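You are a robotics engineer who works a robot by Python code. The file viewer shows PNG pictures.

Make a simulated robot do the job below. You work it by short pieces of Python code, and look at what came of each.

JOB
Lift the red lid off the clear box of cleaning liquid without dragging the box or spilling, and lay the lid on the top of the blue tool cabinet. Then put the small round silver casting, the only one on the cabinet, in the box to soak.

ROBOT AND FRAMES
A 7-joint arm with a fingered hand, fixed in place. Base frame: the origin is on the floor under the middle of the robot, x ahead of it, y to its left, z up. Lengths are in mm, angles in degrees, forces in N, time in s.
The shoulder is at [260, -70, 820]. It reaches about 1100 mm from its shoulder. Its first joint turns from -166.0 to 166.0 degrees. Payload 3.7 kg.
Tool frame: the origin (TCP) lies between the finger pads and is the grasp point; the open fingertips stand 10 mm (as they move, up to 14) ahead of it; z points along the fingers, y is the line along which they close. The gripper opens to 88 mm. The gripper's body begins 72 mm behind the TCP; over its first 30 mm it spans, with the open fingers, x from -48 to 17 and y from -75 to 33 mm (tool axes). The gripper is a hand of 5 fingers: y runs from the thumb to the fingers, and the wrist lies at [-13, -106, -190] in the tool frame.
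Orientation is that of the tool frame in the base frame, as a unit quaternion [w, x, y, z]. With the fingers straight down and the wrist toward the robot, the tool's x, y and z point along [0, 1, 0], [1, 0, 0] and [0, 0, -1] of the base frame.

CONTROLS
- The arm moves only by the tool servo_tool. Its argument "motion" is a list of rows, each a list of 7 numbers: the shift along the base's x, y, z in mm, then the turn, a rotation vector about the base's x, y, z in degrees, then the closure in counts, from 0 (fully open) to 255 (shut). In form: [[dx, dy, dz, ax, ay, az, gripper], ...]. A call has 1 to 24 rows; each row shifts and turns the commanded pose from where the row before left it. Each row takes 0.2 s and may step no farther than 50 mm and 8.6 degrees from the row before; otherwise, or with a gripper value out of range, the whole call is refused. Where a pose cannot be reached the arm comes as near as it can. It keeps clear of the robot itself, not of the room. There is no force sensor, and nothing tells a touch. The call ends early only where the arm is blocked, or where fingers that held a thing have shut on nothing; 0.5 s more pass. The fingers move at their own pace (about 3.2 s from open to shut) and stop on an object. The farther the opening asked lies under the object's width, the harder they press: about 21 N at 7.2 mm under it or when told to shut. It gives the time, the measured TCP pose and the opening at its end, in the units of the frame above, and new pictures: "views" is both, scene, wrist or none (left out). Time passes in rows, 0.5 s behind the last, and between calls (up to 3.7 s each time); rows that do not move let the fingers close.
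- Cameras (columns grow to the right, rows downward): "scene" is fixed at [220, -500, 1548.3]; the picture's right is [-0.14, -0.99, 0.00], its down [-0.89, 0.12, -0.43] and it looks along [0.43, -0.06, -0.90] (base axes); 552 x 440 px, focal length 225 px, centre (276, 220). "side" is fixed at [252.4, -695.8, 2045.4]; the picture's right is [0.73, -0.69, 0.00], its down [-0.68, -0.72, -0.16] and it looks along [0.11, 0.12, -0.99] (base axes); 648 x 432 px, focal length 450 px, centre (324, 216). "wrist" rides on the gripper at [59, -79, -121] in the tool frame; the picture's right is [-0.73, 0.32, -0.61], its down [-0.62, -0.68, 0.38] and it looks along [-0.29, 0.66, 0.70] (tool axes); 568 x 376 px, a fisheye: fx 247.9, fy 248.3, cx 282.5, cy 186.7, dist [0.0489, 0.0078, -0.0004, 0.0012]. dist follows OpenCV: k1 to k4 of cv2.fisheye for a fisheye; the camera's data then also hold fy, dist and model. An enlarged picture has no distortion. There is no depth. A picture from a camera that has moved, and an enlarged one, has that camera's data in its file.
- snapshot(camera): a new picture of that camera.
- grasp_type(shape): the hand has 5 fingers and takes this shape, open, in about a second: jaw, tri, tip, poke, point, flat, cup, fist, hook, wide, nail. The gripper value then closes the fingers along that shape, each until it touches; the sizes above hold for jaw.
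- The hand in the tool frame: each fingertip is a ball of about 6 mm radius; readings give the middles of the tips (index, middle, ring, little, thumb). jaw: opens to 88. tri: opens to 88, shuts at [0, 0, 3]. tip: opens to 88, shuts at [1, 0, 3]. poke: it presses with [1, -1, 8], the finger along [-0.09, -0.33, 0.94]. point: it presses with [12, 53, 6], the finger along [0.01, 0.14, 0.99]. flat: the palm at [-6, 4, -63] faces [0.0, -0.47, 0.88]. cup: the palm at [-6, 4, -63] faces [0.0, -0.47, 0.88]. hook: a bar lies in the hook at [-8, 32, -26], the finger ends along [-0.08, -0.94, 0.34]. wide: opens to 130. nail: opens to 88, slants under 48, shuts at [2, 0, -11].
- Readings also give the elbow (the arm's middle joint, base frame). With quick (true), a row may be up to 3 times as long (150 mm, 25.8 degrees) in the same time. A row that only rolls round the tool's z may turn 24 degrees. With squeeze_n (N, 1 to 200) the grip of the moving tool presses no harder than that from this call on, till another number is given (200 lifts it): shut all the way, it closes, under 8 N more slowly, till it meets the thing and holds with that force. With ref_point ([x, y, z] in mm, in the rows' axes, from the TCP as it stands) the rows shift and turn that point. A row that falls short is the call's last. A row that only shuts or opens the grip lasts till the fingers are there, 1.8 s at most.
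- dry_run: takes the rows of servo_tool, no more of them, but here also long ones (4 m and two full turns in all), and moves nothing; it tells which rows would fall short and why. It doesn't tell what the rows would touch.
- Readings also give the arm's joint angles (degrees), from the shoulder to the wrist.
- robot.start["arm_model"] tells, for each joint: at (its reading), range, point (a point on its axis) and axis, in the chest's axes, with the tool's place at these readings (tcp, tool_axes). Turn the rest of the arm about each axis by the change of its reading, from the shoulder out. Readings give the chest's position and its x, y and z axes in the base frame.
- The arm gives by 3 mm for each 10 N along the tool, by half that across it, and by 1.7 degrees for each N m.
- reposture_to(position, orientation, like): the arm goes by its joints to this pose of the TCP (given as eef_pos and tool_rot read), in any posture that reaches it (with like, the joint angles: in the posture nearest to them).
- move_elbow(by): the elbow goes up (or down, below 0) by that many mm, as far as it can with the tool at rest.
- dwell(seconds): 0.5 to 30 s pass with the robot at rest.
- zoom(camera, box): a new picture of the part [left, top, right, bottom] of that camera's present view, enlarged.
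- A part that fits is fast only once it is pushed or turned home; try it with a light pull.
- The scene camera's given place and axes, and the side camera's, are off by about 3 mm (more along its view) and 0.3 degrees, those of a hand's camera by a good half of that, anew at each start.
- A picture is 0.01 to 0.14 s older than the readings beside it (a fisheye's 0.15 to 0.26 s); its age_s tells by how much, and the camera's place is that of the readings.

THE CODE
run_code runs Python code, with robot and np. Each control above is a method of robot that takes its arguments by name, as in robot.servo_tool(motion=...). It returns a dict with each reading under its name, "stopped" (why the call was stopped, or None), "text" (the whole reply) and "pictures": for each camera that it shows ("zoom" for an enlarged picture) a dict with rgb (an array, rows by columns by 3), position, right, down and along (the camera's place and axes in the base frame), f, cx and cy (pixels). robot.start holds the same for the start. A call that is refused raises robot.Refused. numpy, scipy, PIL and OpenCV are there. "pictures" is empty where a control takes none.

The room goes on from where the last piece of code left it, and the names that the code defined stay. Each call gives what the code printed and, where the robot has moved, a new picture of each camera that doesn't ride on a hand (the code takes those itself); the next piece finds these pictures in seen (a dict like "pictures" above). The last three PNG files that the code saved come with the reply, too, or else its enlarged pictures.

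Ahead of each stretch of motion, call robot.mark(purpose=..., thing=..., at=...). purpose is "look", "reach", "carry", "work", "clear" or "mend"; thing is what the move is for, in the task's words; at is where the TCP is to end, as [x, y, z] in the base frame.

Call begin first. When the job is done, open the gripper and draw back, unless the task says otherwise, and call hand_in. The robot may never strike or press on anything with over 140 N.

Request:
begin()

```text
The code runs in /workdir/runs/start0.
clock: 0.0
eef_pos: [518.0, -358.5, 1254.3]
tool_rot: [0.0, 0.707, 0.707, 0.0]
grip_width: 87.8
shape: jaw
fingertips: [[5.4, 48.5, 1.5], [-9.2, 49.8, 2.7], [-22.7, 50.0, 0.6], [-35.3, 48.3, -16.2], [0.1, -50.7, 1.9]]
joint angles: [1.3, -17.6, -41.3, 84.5, 13.4, 81.4, -42.8]
elbow: [149.9, -92.0, 1274.6]
chest position: [260.8, -0.0, 819.3]
chest axes: [[1.0, 0.0, -0.0007], [0.0, 1.0, 0.0007], [0.0007, -0.0007, 1.0]]
at 0 s; pictures: scene, side
```

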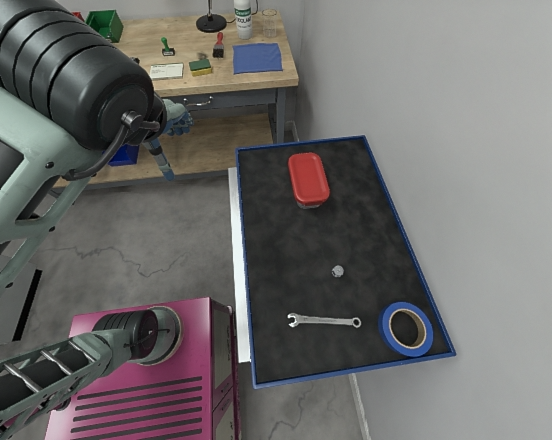

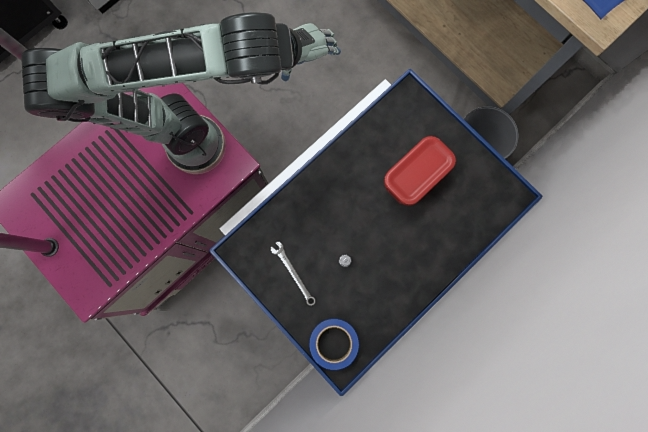

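```python
print(robot.start.keys())
for k,v in robot.start.items():
    if k!='pictures': print(k, v)
for c,p in robot.start['pictures'].items():
    print(c, {k:(v if k!='rgb' else v.shape) for k,v in p.items()})
z1=robot.zoom(camera='scene', box=[265,135,357,227])
z2=robot.zoom(camera='side', box=[366,125,474,215])
z3=robot.snapshot(camera='wrist')
for z in (z1,z2,z3):
    print(z['text'])
    for c,p in z['pictures'].items():
        print(c, {k:(v if k!='rgb' else v.shape) for k,v in p.items()})
from PIL import Image
Image.fromarray(z1['pictures']['zoom']['rgb']).save('a.png')
Image.fromarray(z2['pictures']['zoom']['rgb']).save('b.png')
Image.fromarray(z3['pictures']['wrist']['rgb']).save('c.png')
```

```text
dict_keys(['stopped', 'text', 'clock', 'eef_pos', 'tool_rot', 'grip_width', 'shape', 'fingertips', 'joint angles', 'elbow', 'chest position', 'chest axes', 'pictures', 'arm_model'])
stopped None
text clock: 0.0
eef_pos: [518.0, -358.5, 1254.3]
tool_rot: [0.0, 0.707, 0.707, 0.0]
grip_width: 87.8
shape: jaw
fingertips: [[5.4, 48.5, 1.5], [-9.2, 49.8, 2.7], [-22.7, 50.0, 0.6], [-35.3, 48.3, -16.2], [0.1, -50.7, 1.9]]
joint angles: [1.3, -17.6, -41.3, 84.5, 13.4, 81.4, -42.8]
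elbow: [149.9, -92.0, 1274.6]
chest position: [260.8, -0.0, 819.3]
chest axes: [[1.0, 0.0, -0.0007], [0.0, 1.0, 0.0007], [0.0007, -0.0007, 1.0]]
clock 0.0
eef_pos [518.0, -358.5, 1254.3]
tool_rot [0.0, 0.707, 0.707, 0.0]
grip_width 87.8
shape jaw
fingertips [[5.4, 48.5, 1.5], [-9.2, 49.8, 2.7], [-22.7, 50.0, 0.6], [-35.3, 48.3, -16.2], [0.1, -50.7, 1.9]]
joint angles [1.3, -17.6, -41.3, 84.5, 13.4, 81.4, -42.8]
elbow [149.9, -92.0, 1274.6]
chest position [260.8, -0.0, 819.3]
chest axes [[1.0, 0.0, -0.0007], [0.0, 1.0, 0.0007], [0.0007, -0.0007, 1.0]]
arm_model {'at': [1.28, -17.6, -41.27, 84.51, 13.44, 81.37, -42.77], 'range': [[-164.0, 164.0], [-84.0, 118.0], [-147.0, 147.0], [2.0, 147.0], [-164.0, 164.0], [-115.0, 115.0], [-172.0, 172.0]], 'point': [[-0.4, -69.5, -159.4], [-0.6, -69.4, 0.6], [-43.0, -68.4, 133.9], [-112.5, -94.3, 454.6], [-39.4, -180.1, 535.5], [148.8, -369.0, 625.0], [191.0, -369.0, 569.2]], 'axis': [[0.0007, -0.0007, -1.0], [0.0223, 0.9998, -0.0007], [-0.303, 0.0074, 0.953], [0.6452, 0.7375, 0.1994], [0.6691, -0.6715, 0.3183], [0.5419, 0.734, 0.4094], [0.6032, -0.0005, -0.7976]], 'slides': [False, False, False, False, False, False, False], 'tcp': [255.1, -356.5, 435.4], 'tool_axes': [[0.0003, 1.0, -0.0004], [1.0, -0.0003, 0.0017], [0.0017, -0.0004, -1.0]]}
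scene {'position': array([ 220. , -500. , 1548.3]), 'right': array([-0.1351, -0.9908,  0.    ]), 'down': array([-0.8928,  0.1217, -0.4337]), 'along': array([ 0.4297, -0.0586, -0.9011]), 'f': 225.0, 'cx': 276.0, 'cy': 220.0, 'age_s': 0.086, 'rgb': (440, 552, 3)}
wrist {'position': array([ 437.6, -300.8, 1374.9]), 'right': array([ 0.3214, -0.7266,  0.6073]), 'down': array([-0.6819, -0.6225, -0.384 ]), 'along': array([ 0.6571, -0.2907, -0.6956]), 'f': 247.9, 'cx': 282.5, 'cy': 186.7, 'fy': 248.3, 'dist': array([ 0.0489,  0.0078, -0.0004,  0.0012]), 'model': 'fisheye', 'age_s': 0.182, 'rgb': (376, 568, 3)}
side {'position': array([ 252.4, -695.8, 2045.4]), 'right': array([ 0.7276, -0.686 ,  0.    ]), 'down': array([-0.6772, -0.7184, -0.1589]), 'along': array([ 0.109 ,  0.1157, -0.9873]), 'f': 450.1, 'cx': 324.0, 'cy': 216.0, 'age_s': 0.093, 'rgb': (432, 648, 3)}
4.78 times; it has an f, cx and cy of its own
zoom {'position': array([ 220. , -500. , 1548.3]), 'right': array([-0.1351, -0.9908,  0.    ]), 'down': array([-0.8928,  0.1217, -0.4337]), 'along': array([ 0.4297, -0.0586, -0.9011]), 'f': 1076.3, 'cx': 108.6, 'cy': 406.5, 'age_s': 0.086, 'rgb': (440, 552, 3)}
4.80 times; it has an f, cx and cy of its own
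zoom {'position': array([ 252.4, -695.8, 2045.4]), 'right': array([ 0.7276, -0.686 ,  0.    ]), 'down': array([-0.6772, -0.7184, -0.1589]), 'along': array([ 0.109 ,  0.1157, -0.9873]), 'f': 2160.7, 'cx': -136.8, 'cy': 436.8, 'age_s': 0.093, 'rgb': (432, 648, 3)}
taken
wrist {'position': array([ 437.6, -300.8, 1374.9]), 'right': array([ 0.3214, -0.7266,  0.6073]), 'down': array([-0.6819, -0.6225, -0.384 ]), 'along': array([ 0.6571, -0.2907, -0.6956]), 'f': 247.9, 'cx': 282.5, 'cy': 186.7, 'fy': 248.3, 'dist': array([ 0.0489,  0.0078, -0.0004,  0.0012]), 'model': 'fisheye', 'age_s': 0.182, 'rgb': (376, 568, 3)}
at 0 s; pictures: a.png, b.png, c.png
```

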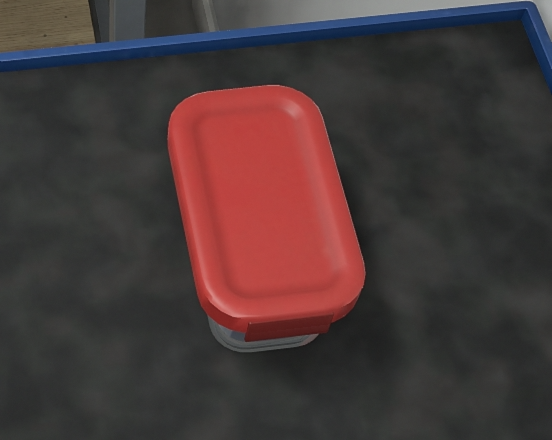

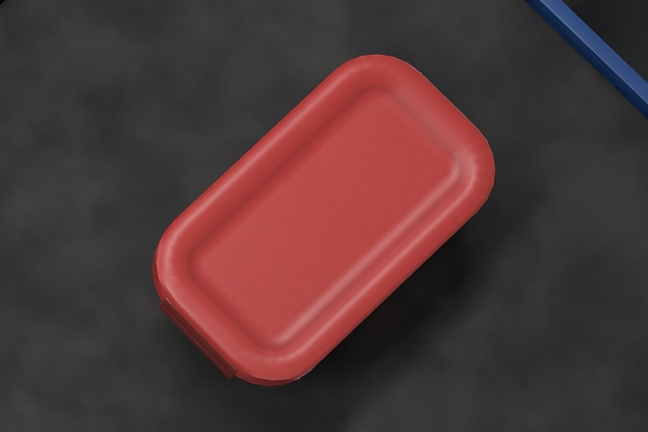

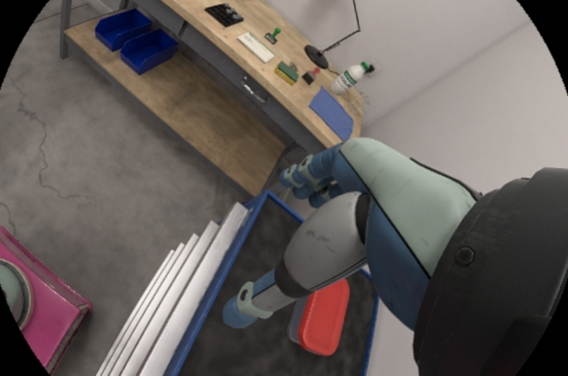

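```python
import cv2
from scipy.spatial.transform import Rotation as Rot
def ray(p,u,v):
    if p.get('model')=='fisheye':
        K=np.array([[p['f'],0,p['cx']],[0,p['fy'],p['cy']],[0,0,1.]])
        xy=cv2.fisheye.undistortPoints(np.array([[[u,v]]],float),K,np.array(p['dist'],float))[0,0]
    else:
        xy=[(u-p['cx'])/p['f'],(v-p['cy'])/p['f']]
    d=np.array(p['right'])*xy[0]+np.array(p['down'])*xy[1]+np.array(p['along'])
    return np.array(p['position'],float), d/np.linalg.norm(d)
def onz(p,u,v,z):
    o,d=ray(p,u,v); return o+d*(z-o[2])/d[2]
def proj(p,X):
    X=np.atleast_2d(np.array(X,float))-np.array(p['position'])
    c=np.stack([X@p['right'],X@p['down'],X@p['along']],1)
    if p.get('model')=='fisheye':
        r=np.hypot(c[:,0],c[:,1]); th=np.arctan2(r,c[:,2]); k=p['dist']
        td=th*(1+k[0]*th**2+k[1]*th**4+k[2]*th**6+k[3]*th**8)
        return np.stack([p['cx']+p['f']*td*c[:,0]/r,p['cy']+p['fy']*td*c[:,1]/r],1)
    return np.stack([p['cx']+p['f']*c[:,0]/c[:,2],p['cy']+p['f']*c[:,1]/c[:,2]],1)
def tri(*obs):
    A=np.zeros((3,3));b=np.zeros(3);R=[]
    for p,u,v in obs:
        o,d=ray(p,u,v);M=np.eye(3)-np.outer(d,d);A+=M;b+=M@o;R.append((o,M))
    X=np.linalg.solve(A,b)
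    return X.round(1),[round(float(np.linalg.norm(M@(X-o))),1) for o,M in R]
def zoom(cam,box,name=None,scale=2):
    p=robot.zoom(camera=cam,box=[float(x) for x in box])['pictures']['zoom']
    if name: save(p,name,scale)
    return p
def save(p,name,scale=2):
    im=Image.fromarray(p['rgb']); im.resize((im.width*scale,im.height*scale),Image.LANCZOS).save(name)
S=robot.start['pictures']['scene'];D=robot.start['pictures']['side'];W0=z3['pictures']['wrist']
print('corners')
for a,b in [((237,149),(410,69)),((365,136),(543,196)),((456,354),(342,396)),((254,388),(211,250))]:
    print(tri((S,*a),(D,*b)))
print('casting',tri((S,337.5,271),(D,345,260.5)))
print('wrench ring',tri((S,356.5,322.5),(D,310.5,301)))
Zs=zoom('scene',[271,143,349,216],'a.png')
Zd=zoom('side',[375,130,465,210],'b.png')
Zw=zoom('wrist',[270,265,370,365],'c.png')
for p in (Zs,Zd,Zw): print({k:(v if k!='rgb' else v.shape) for k,v in p.items()})
```

```text
corners
(array([ 805.9, -438.7,  940.2]), [2.0, 2.0])
(array([ 806.9, -907.4,  939.3]), [2.4, 2.4])
(array([ 112.4, -903.6,  947.5]), [1.3, 1.3])
(array([ 112.7, -437.8,  947. ]), [2.7, 2.7])
casting (array([ 335.4, -682.1,  945. ]), [0.4, 0.4])
wrench ring (array([ 207.3, -695.2,  948.4]), [1.2, 1.2])
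{'position': array([ 220. , -500. , 1548.3]), 'right': array([-0.1351, -0.9908,  0.    ]), 'down': array([-0.8928,  0.1217, -0.4337]), 'along': array([ 0.4297, -0.0586, -0.9011]), 'f': 1356.5, 'cx': 71.1, 'cy': 464.1, 'age_s': 0.086, 'rgb': (440, 552, 3)}
{'position': array([ 252.4, -695.8, 2045.4]), 'right': array([ 0.7276, -0.686 ,  0.    ]), 'down': array([-0.6772, -0.7184, -0.1589]), 'along': array([ 0.109 ,  0.1157, -0.9873]), 'f': 2430.8, 'cx': -194.4, 'cy': 464.4, 'age_s': 0.093, 'rgb': (432, 648, 3)}
{'position': array([ 437.6, -300.8, 1374.9]), 'right': array([ 0.3214, -0.7266,  0.6073]), 'down': array([-0.6819, -0.6225, -0.384 ]), 'along': array([ 0.6571, -0.2907, -0.6956]), 'f': 1024.7, 'cx': 92.6, 'cy': -332.8, 'age_s': 0.182, 'rgb': (568, 568, 3)}
at 0 s; pictures: a.png, b.png, c.png
```

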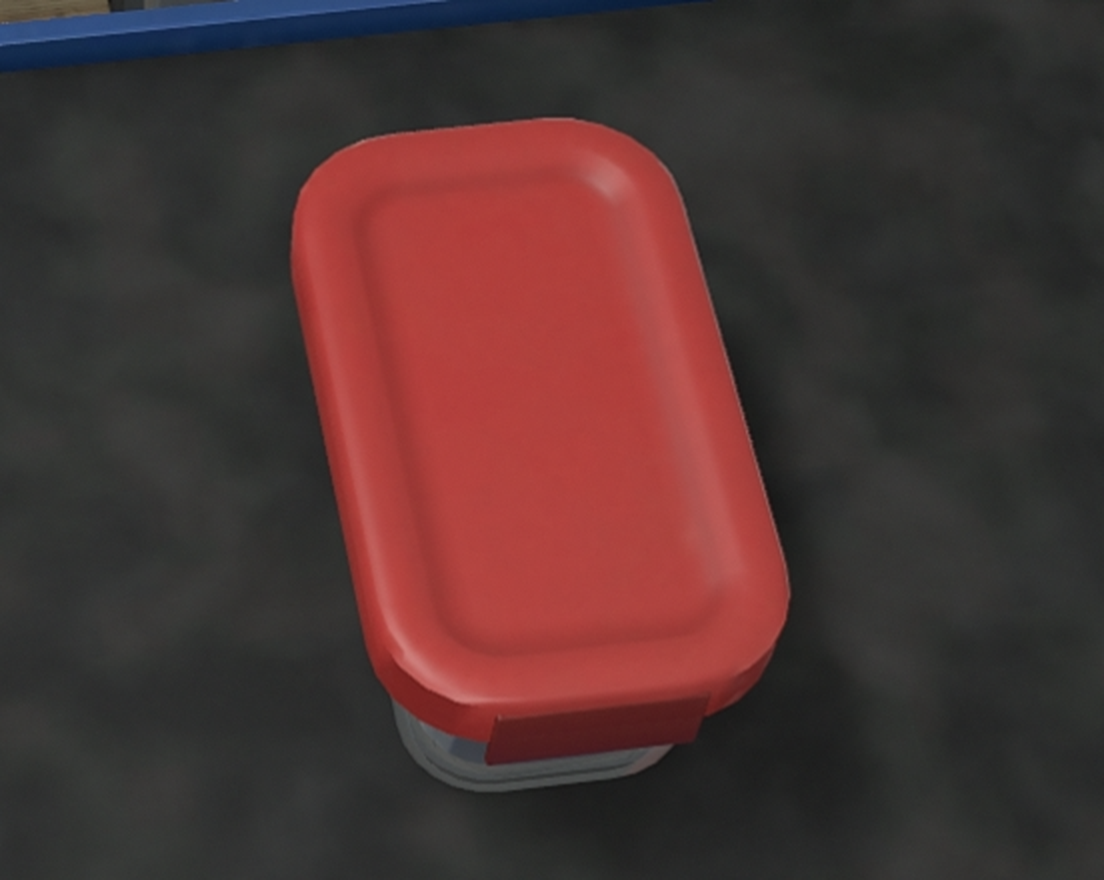

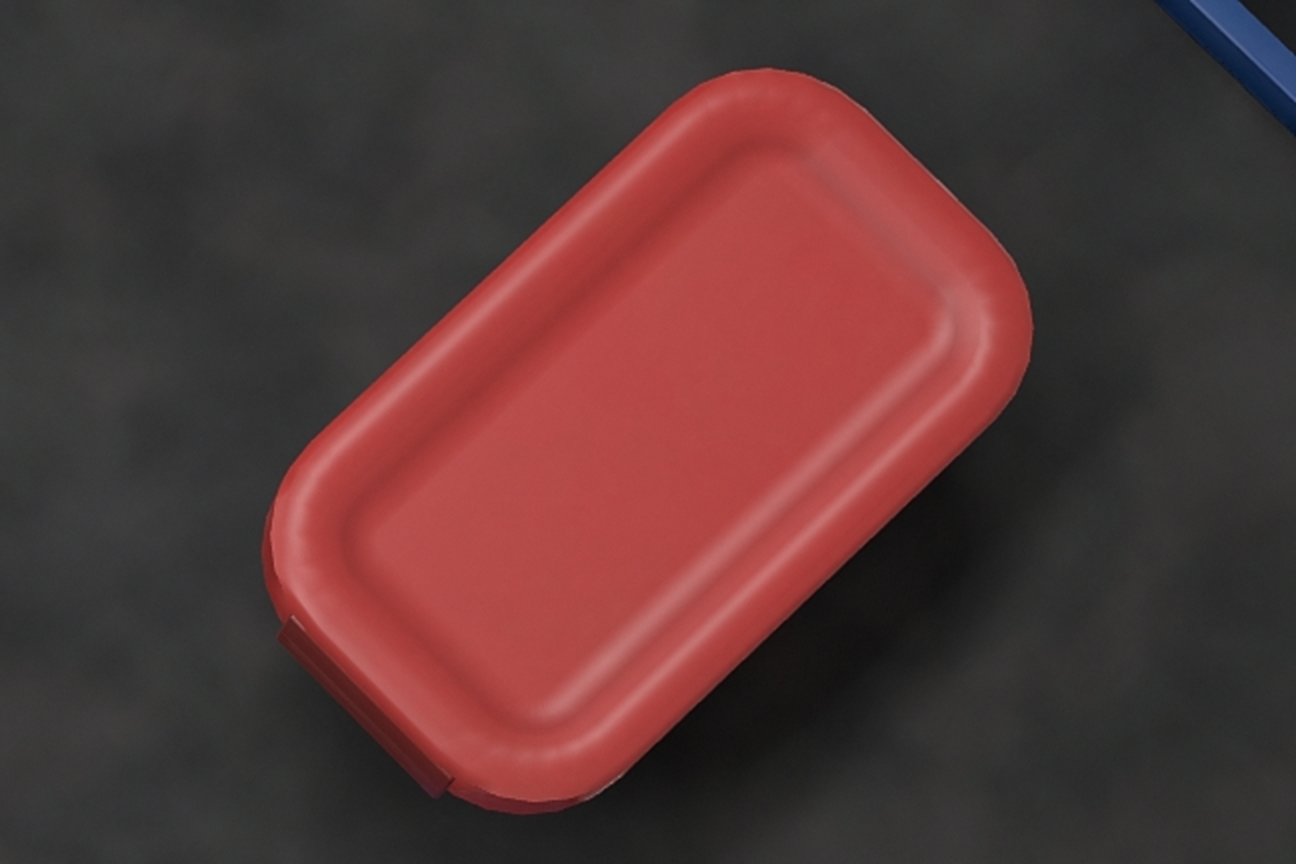

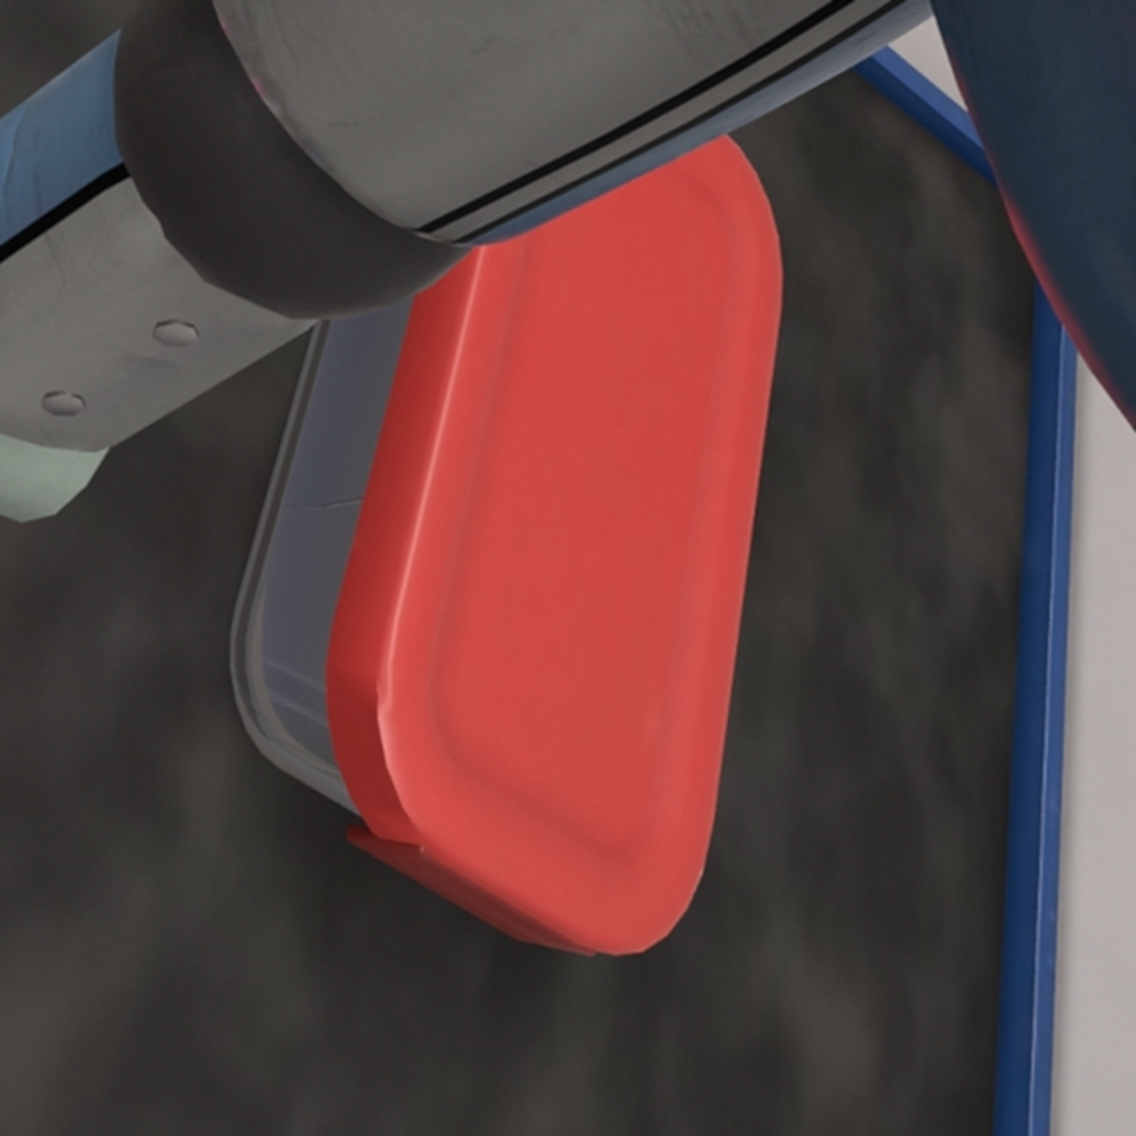

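```python
h=lambda p,u,v:(p,u/2,v/2)
print('flap TL',tri(h(Zs,497,717),h(Zd,292,618),h(Zw,421,848)), tri(h(Zs,497,717),h(Zd,292,618)),tri(h(Zd,292,618),h(Zw,421,848)))
print('flap TR',tri(h(Zs,709,695),h(Zd,452,783),h(Zw,596,955)))
print('flap BL',tri(h(Zs,486,765),h(Zd,277,636),h(Zw,347,838)))
print('flap BR',tri(h(Zs,696,741),h(Zd,438,798)))
Cs=zoom('scene',[317,255,357,287],'a.png')
Cd=zoom('side',[321,244,369,276],'b.png')
Cw=zoom('wrist',[200,220,400,376],'c.png')
```

```text
flap TL (array([ 514.9, -624.5, 1020.1]), [4.2, 4.8, 3.4]) (array([ 524.8, -625.4,  998.8]), [0.3, 0.3]) (array([ 515.4, -626.9, 1020.4]), [3.5, 3.5])
flap TR (array([ 514.2, -673.6, 1020.4]), [4.8, 5.1, 3.6])
flap BL (array([ 514.3, -624. ,  999.8]), [4.1, 5.2, 3.6])
flap BR (array([ 524.7, -676.2,  976.9]), [0.6, 0.6])
at 0 s; pictures: a.png, b.png, c.png
```

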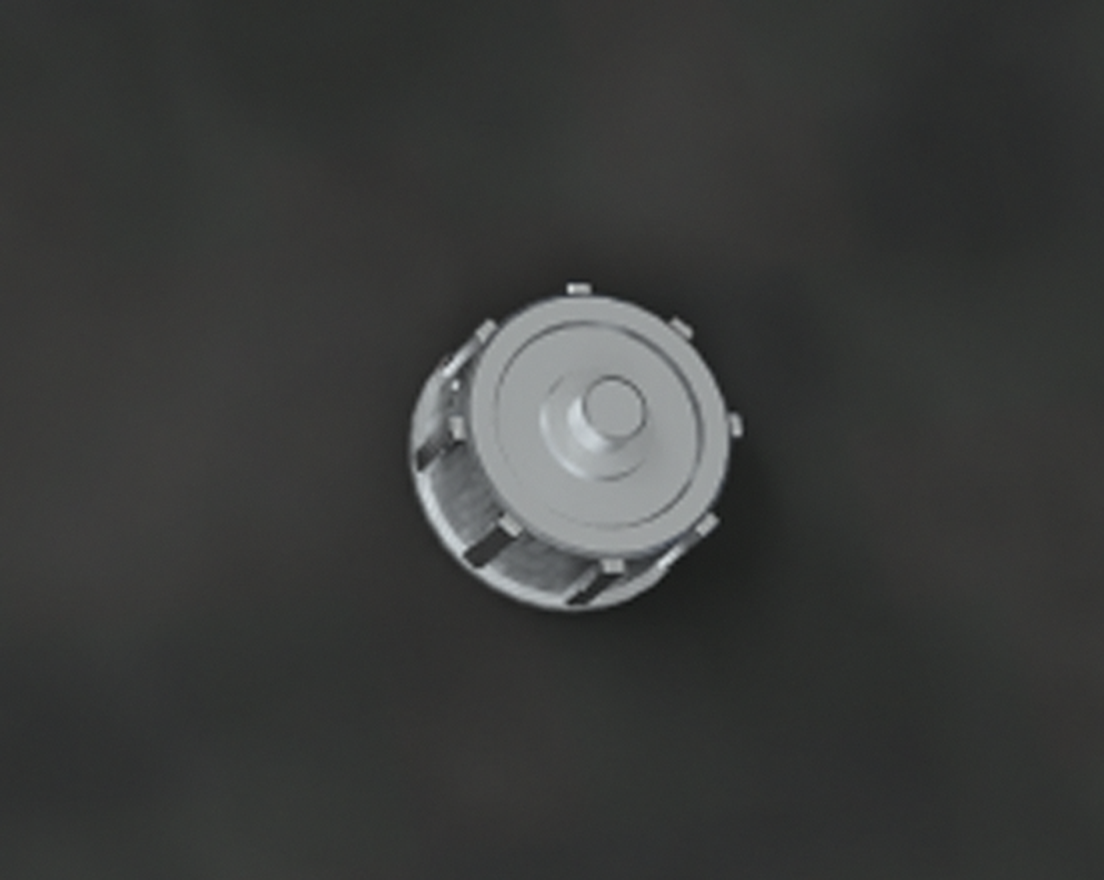

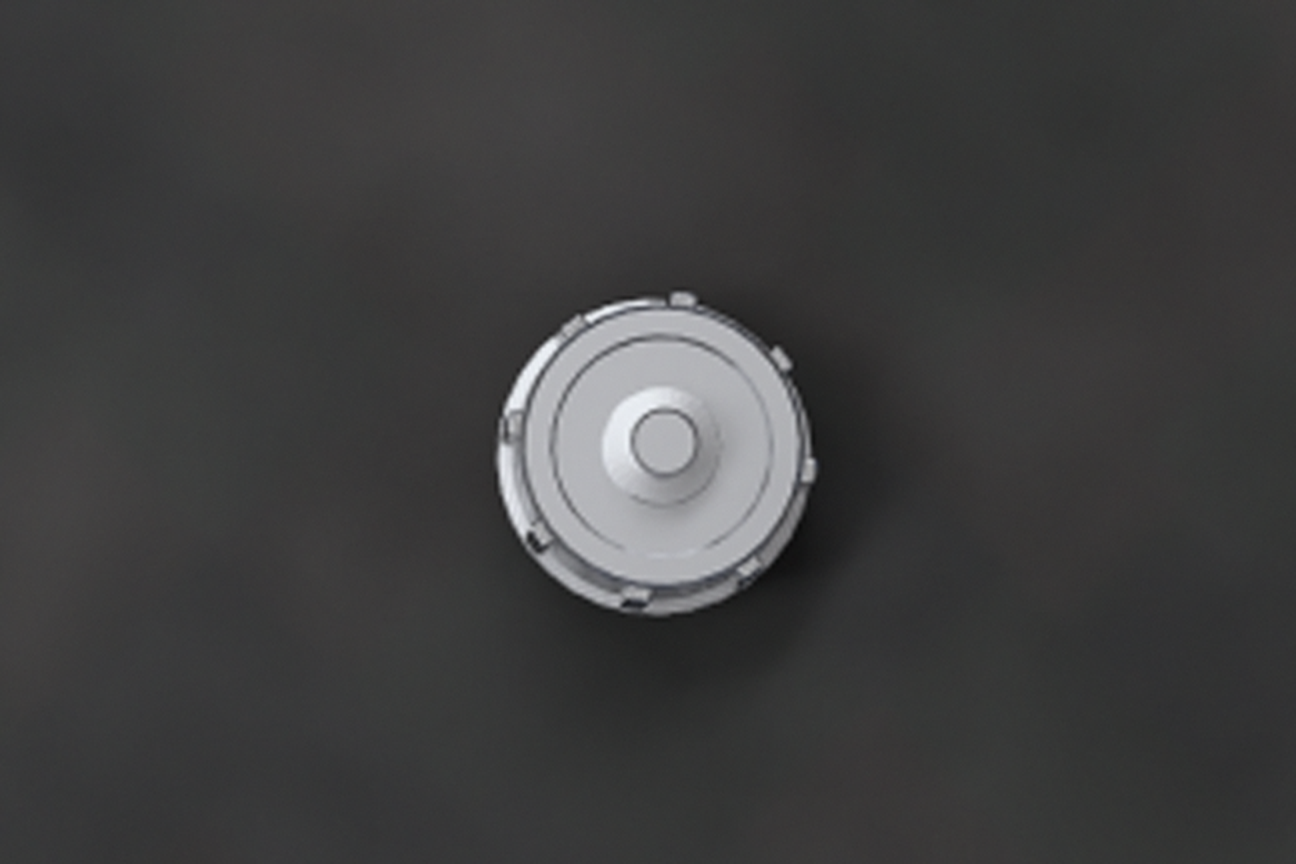

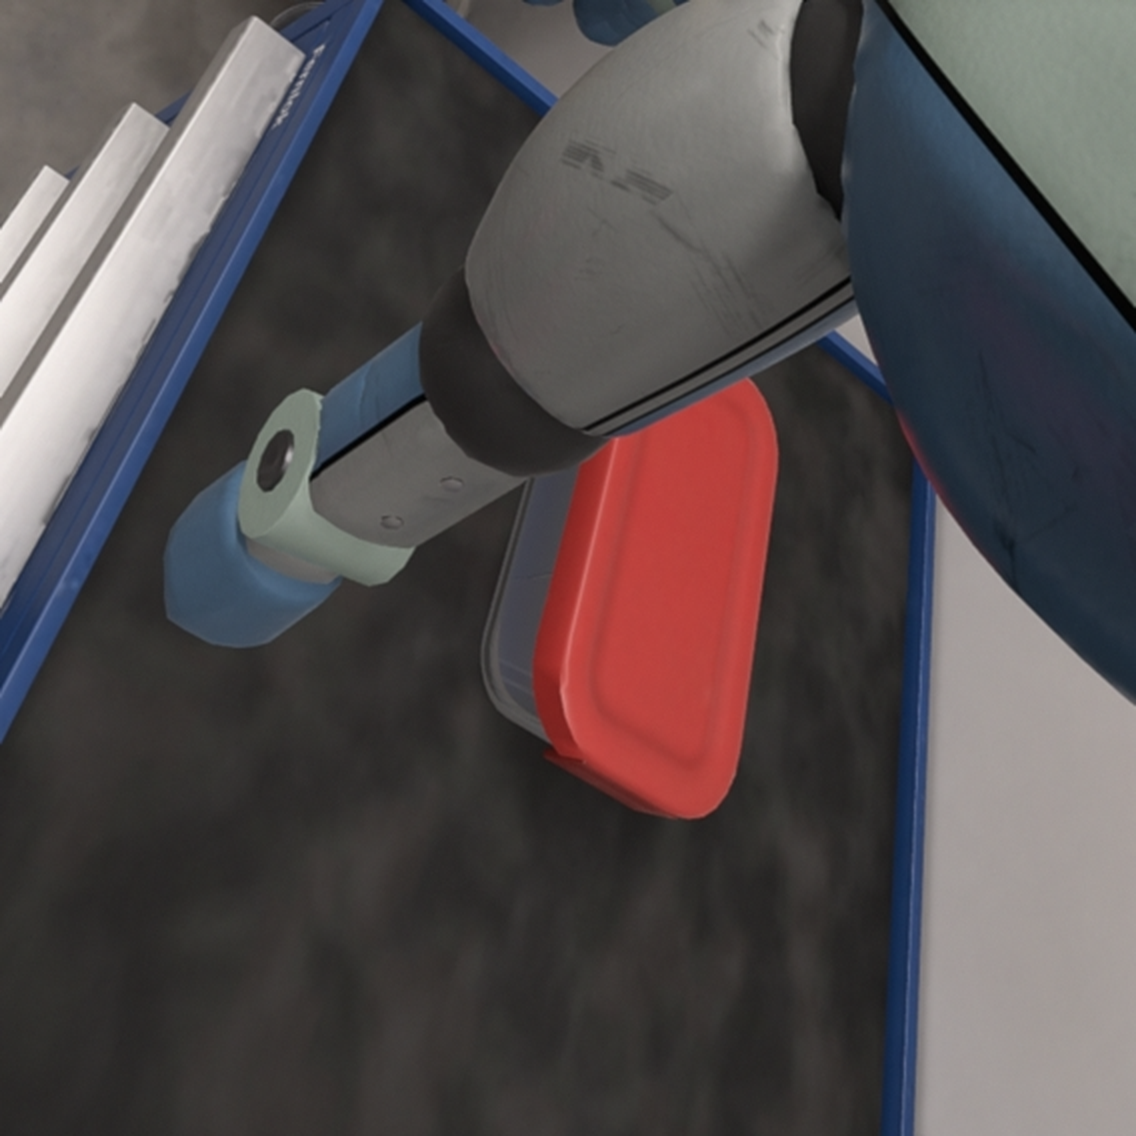

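```python
from PIL import ImageDraw
def patch(cam,u,v,half):
    P={'scene':S,'side':D,'wrist':W0}[cam]
    H,Wd=P['rgb'].shape[:2]
    l=min(max(u-half,0),Wd-2*half);t=min(max(v-half,0),H-2*half)
    p=zoom(cam,[l,t,l+2*half,t+2*half])
    # centre-crop to square, resize to 400
    im=p['rgb'];hh,ww=im.shape[:2];s=min(hh,ww);x0=(ww-s)//2;y0=(hh-s)//2
    k=400/s
    q=dict(p);q['rgb']=np.array(Image.fromarray(im[y0:y0+s,x0:x0+s]).resize((400,400),Image.LANCZOS))
    q['f']=p['f']*k;q['cx']=(p['cx']-x0)*k;q['cy']=(p['cy']-y0)*k;q['cam']=cam
    return q
def sheet(ps,name,n=4):
    rows=(len(ps)+n-1)//n
    im=Image.new('RGB',(400*n,400*rows))
    for i,p in enumerate(ps):
        im.paste(Image.fromarray(p['rgb']),(400*(i%n),400*(i//n)))
    d=ImageDraw.Draw(im)
    for i in range(len(ps)): d.text((400*(i%n)+4,400*(i//n)+4),str(i),fill=(255,255,0))
    im.save(name)
PA=[patch('scene',*a,12) for a in [(238,151),(364,138),(453,352),(256,386)]]+[patch('side',*a,12) for a in [(410,72),(540,196),(342,393),(214,250)]]+[patch('wrist',266,195,20),patch('wrist',240,207,20),patch('scene',233,170,12),patch('side',387,83,12)]
sheet(PA,'a.png')
save(S,'b.png',3);save(W0,'c.png',3)
```

```text
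at 0 s; pictures: a.png, b.png, c.png
```

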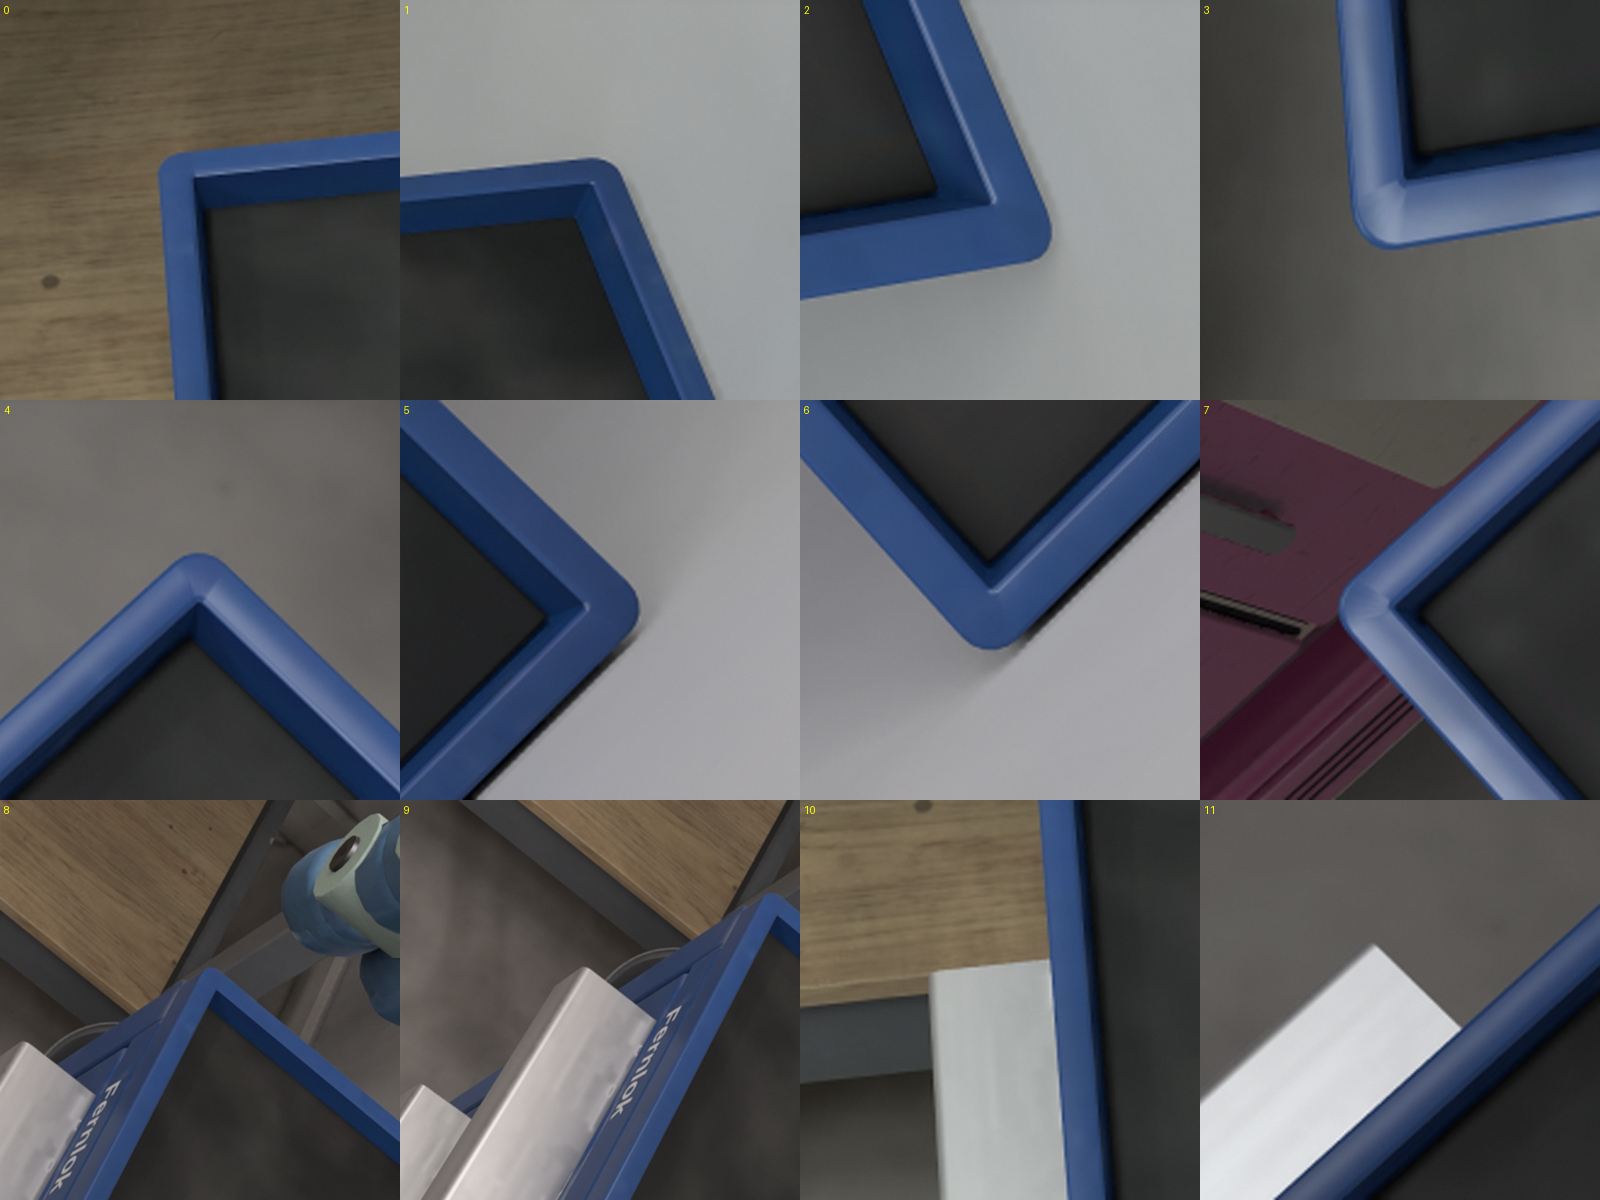

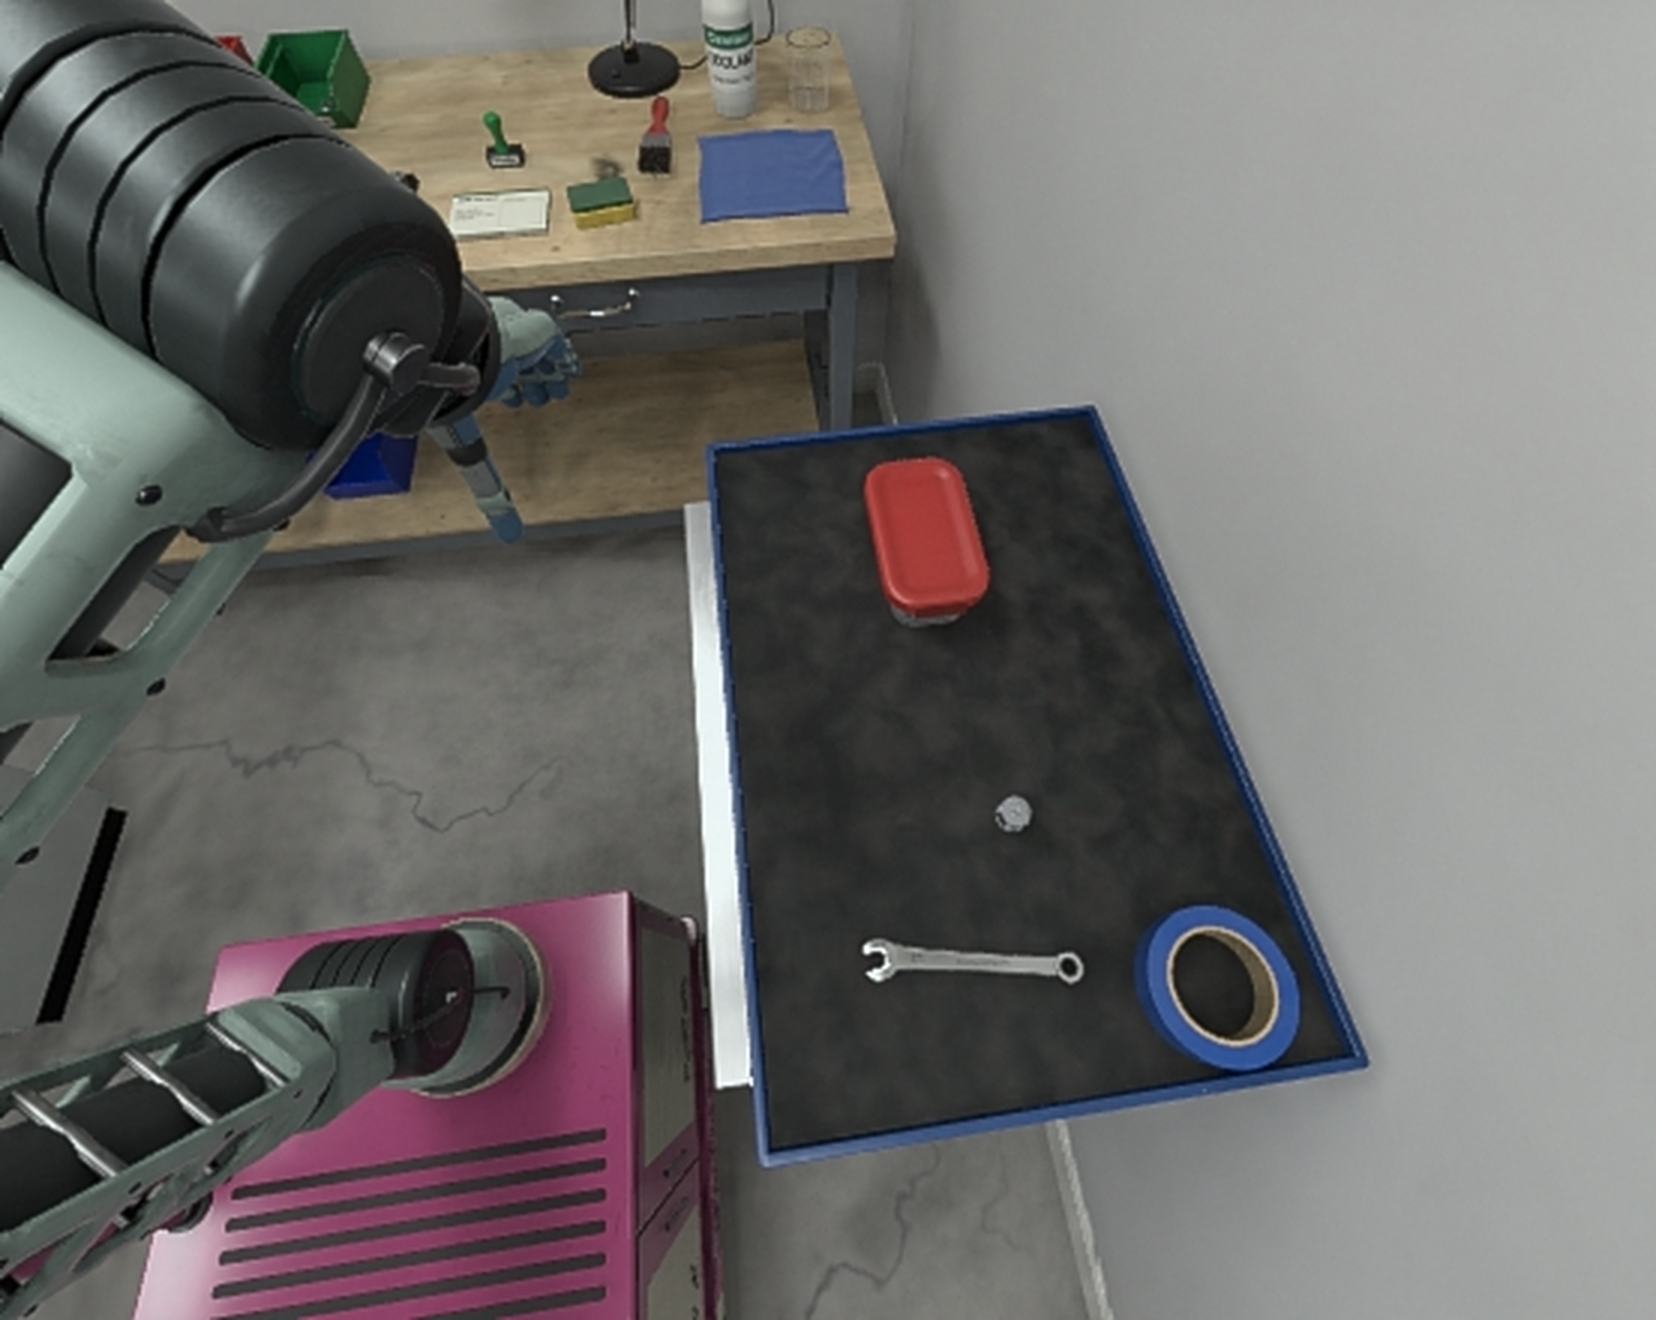

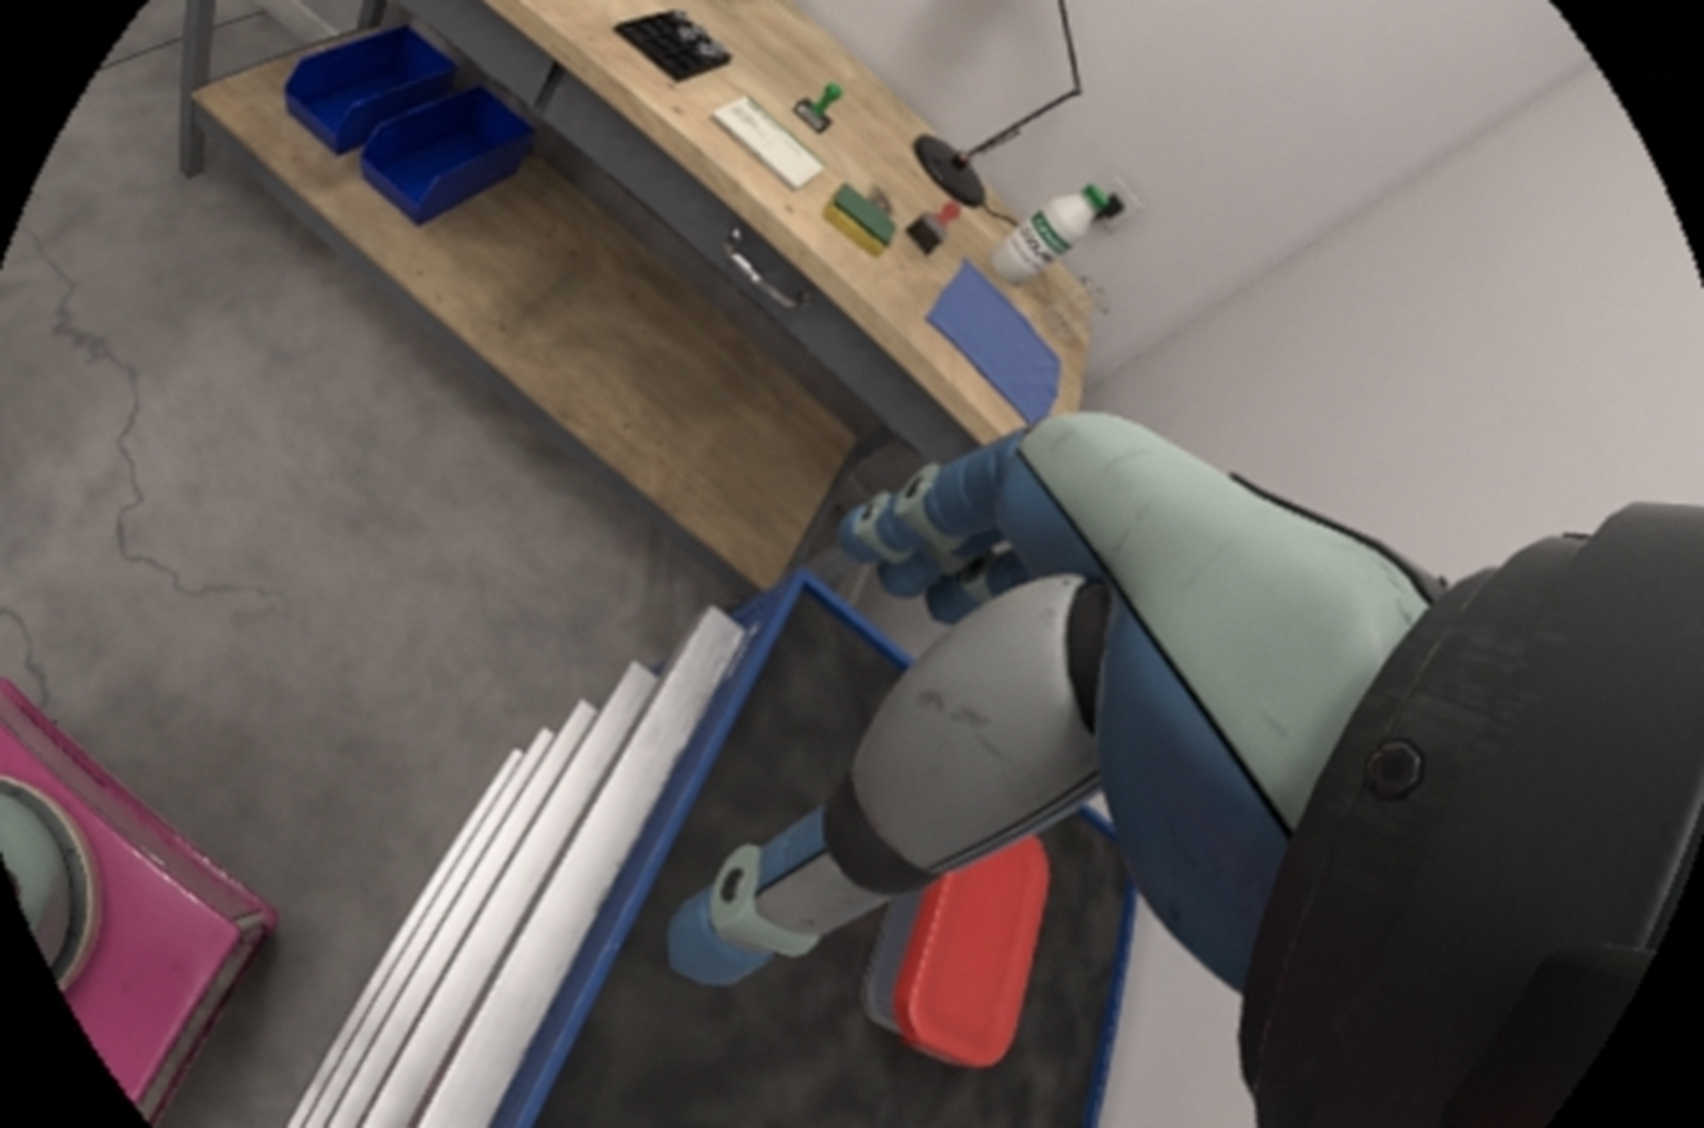

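```python
PB=[patch('scene',210,298,12),patch('wrist',82,310,18),patch('side',259,166,12),patch('scene',168,172,14),
    patch('scene',182,72,12),patch('wrist',268,58,18),patch('scene',234,72,12),patch('wrist',310,105,18),
    patch('side',600,17,12),patch('scene',146,274,12),patch('wrist',42,183,18),patch('side',286,74,12)]
sheet(PB,'a.png')
Hd=zoom('side',[260,10,360,90],'b.png')
Hs=zoom('scene',[120,85,220,190],'c.png')
```

```text
at 0 s; pictures: a.png, b.png, c.png
```

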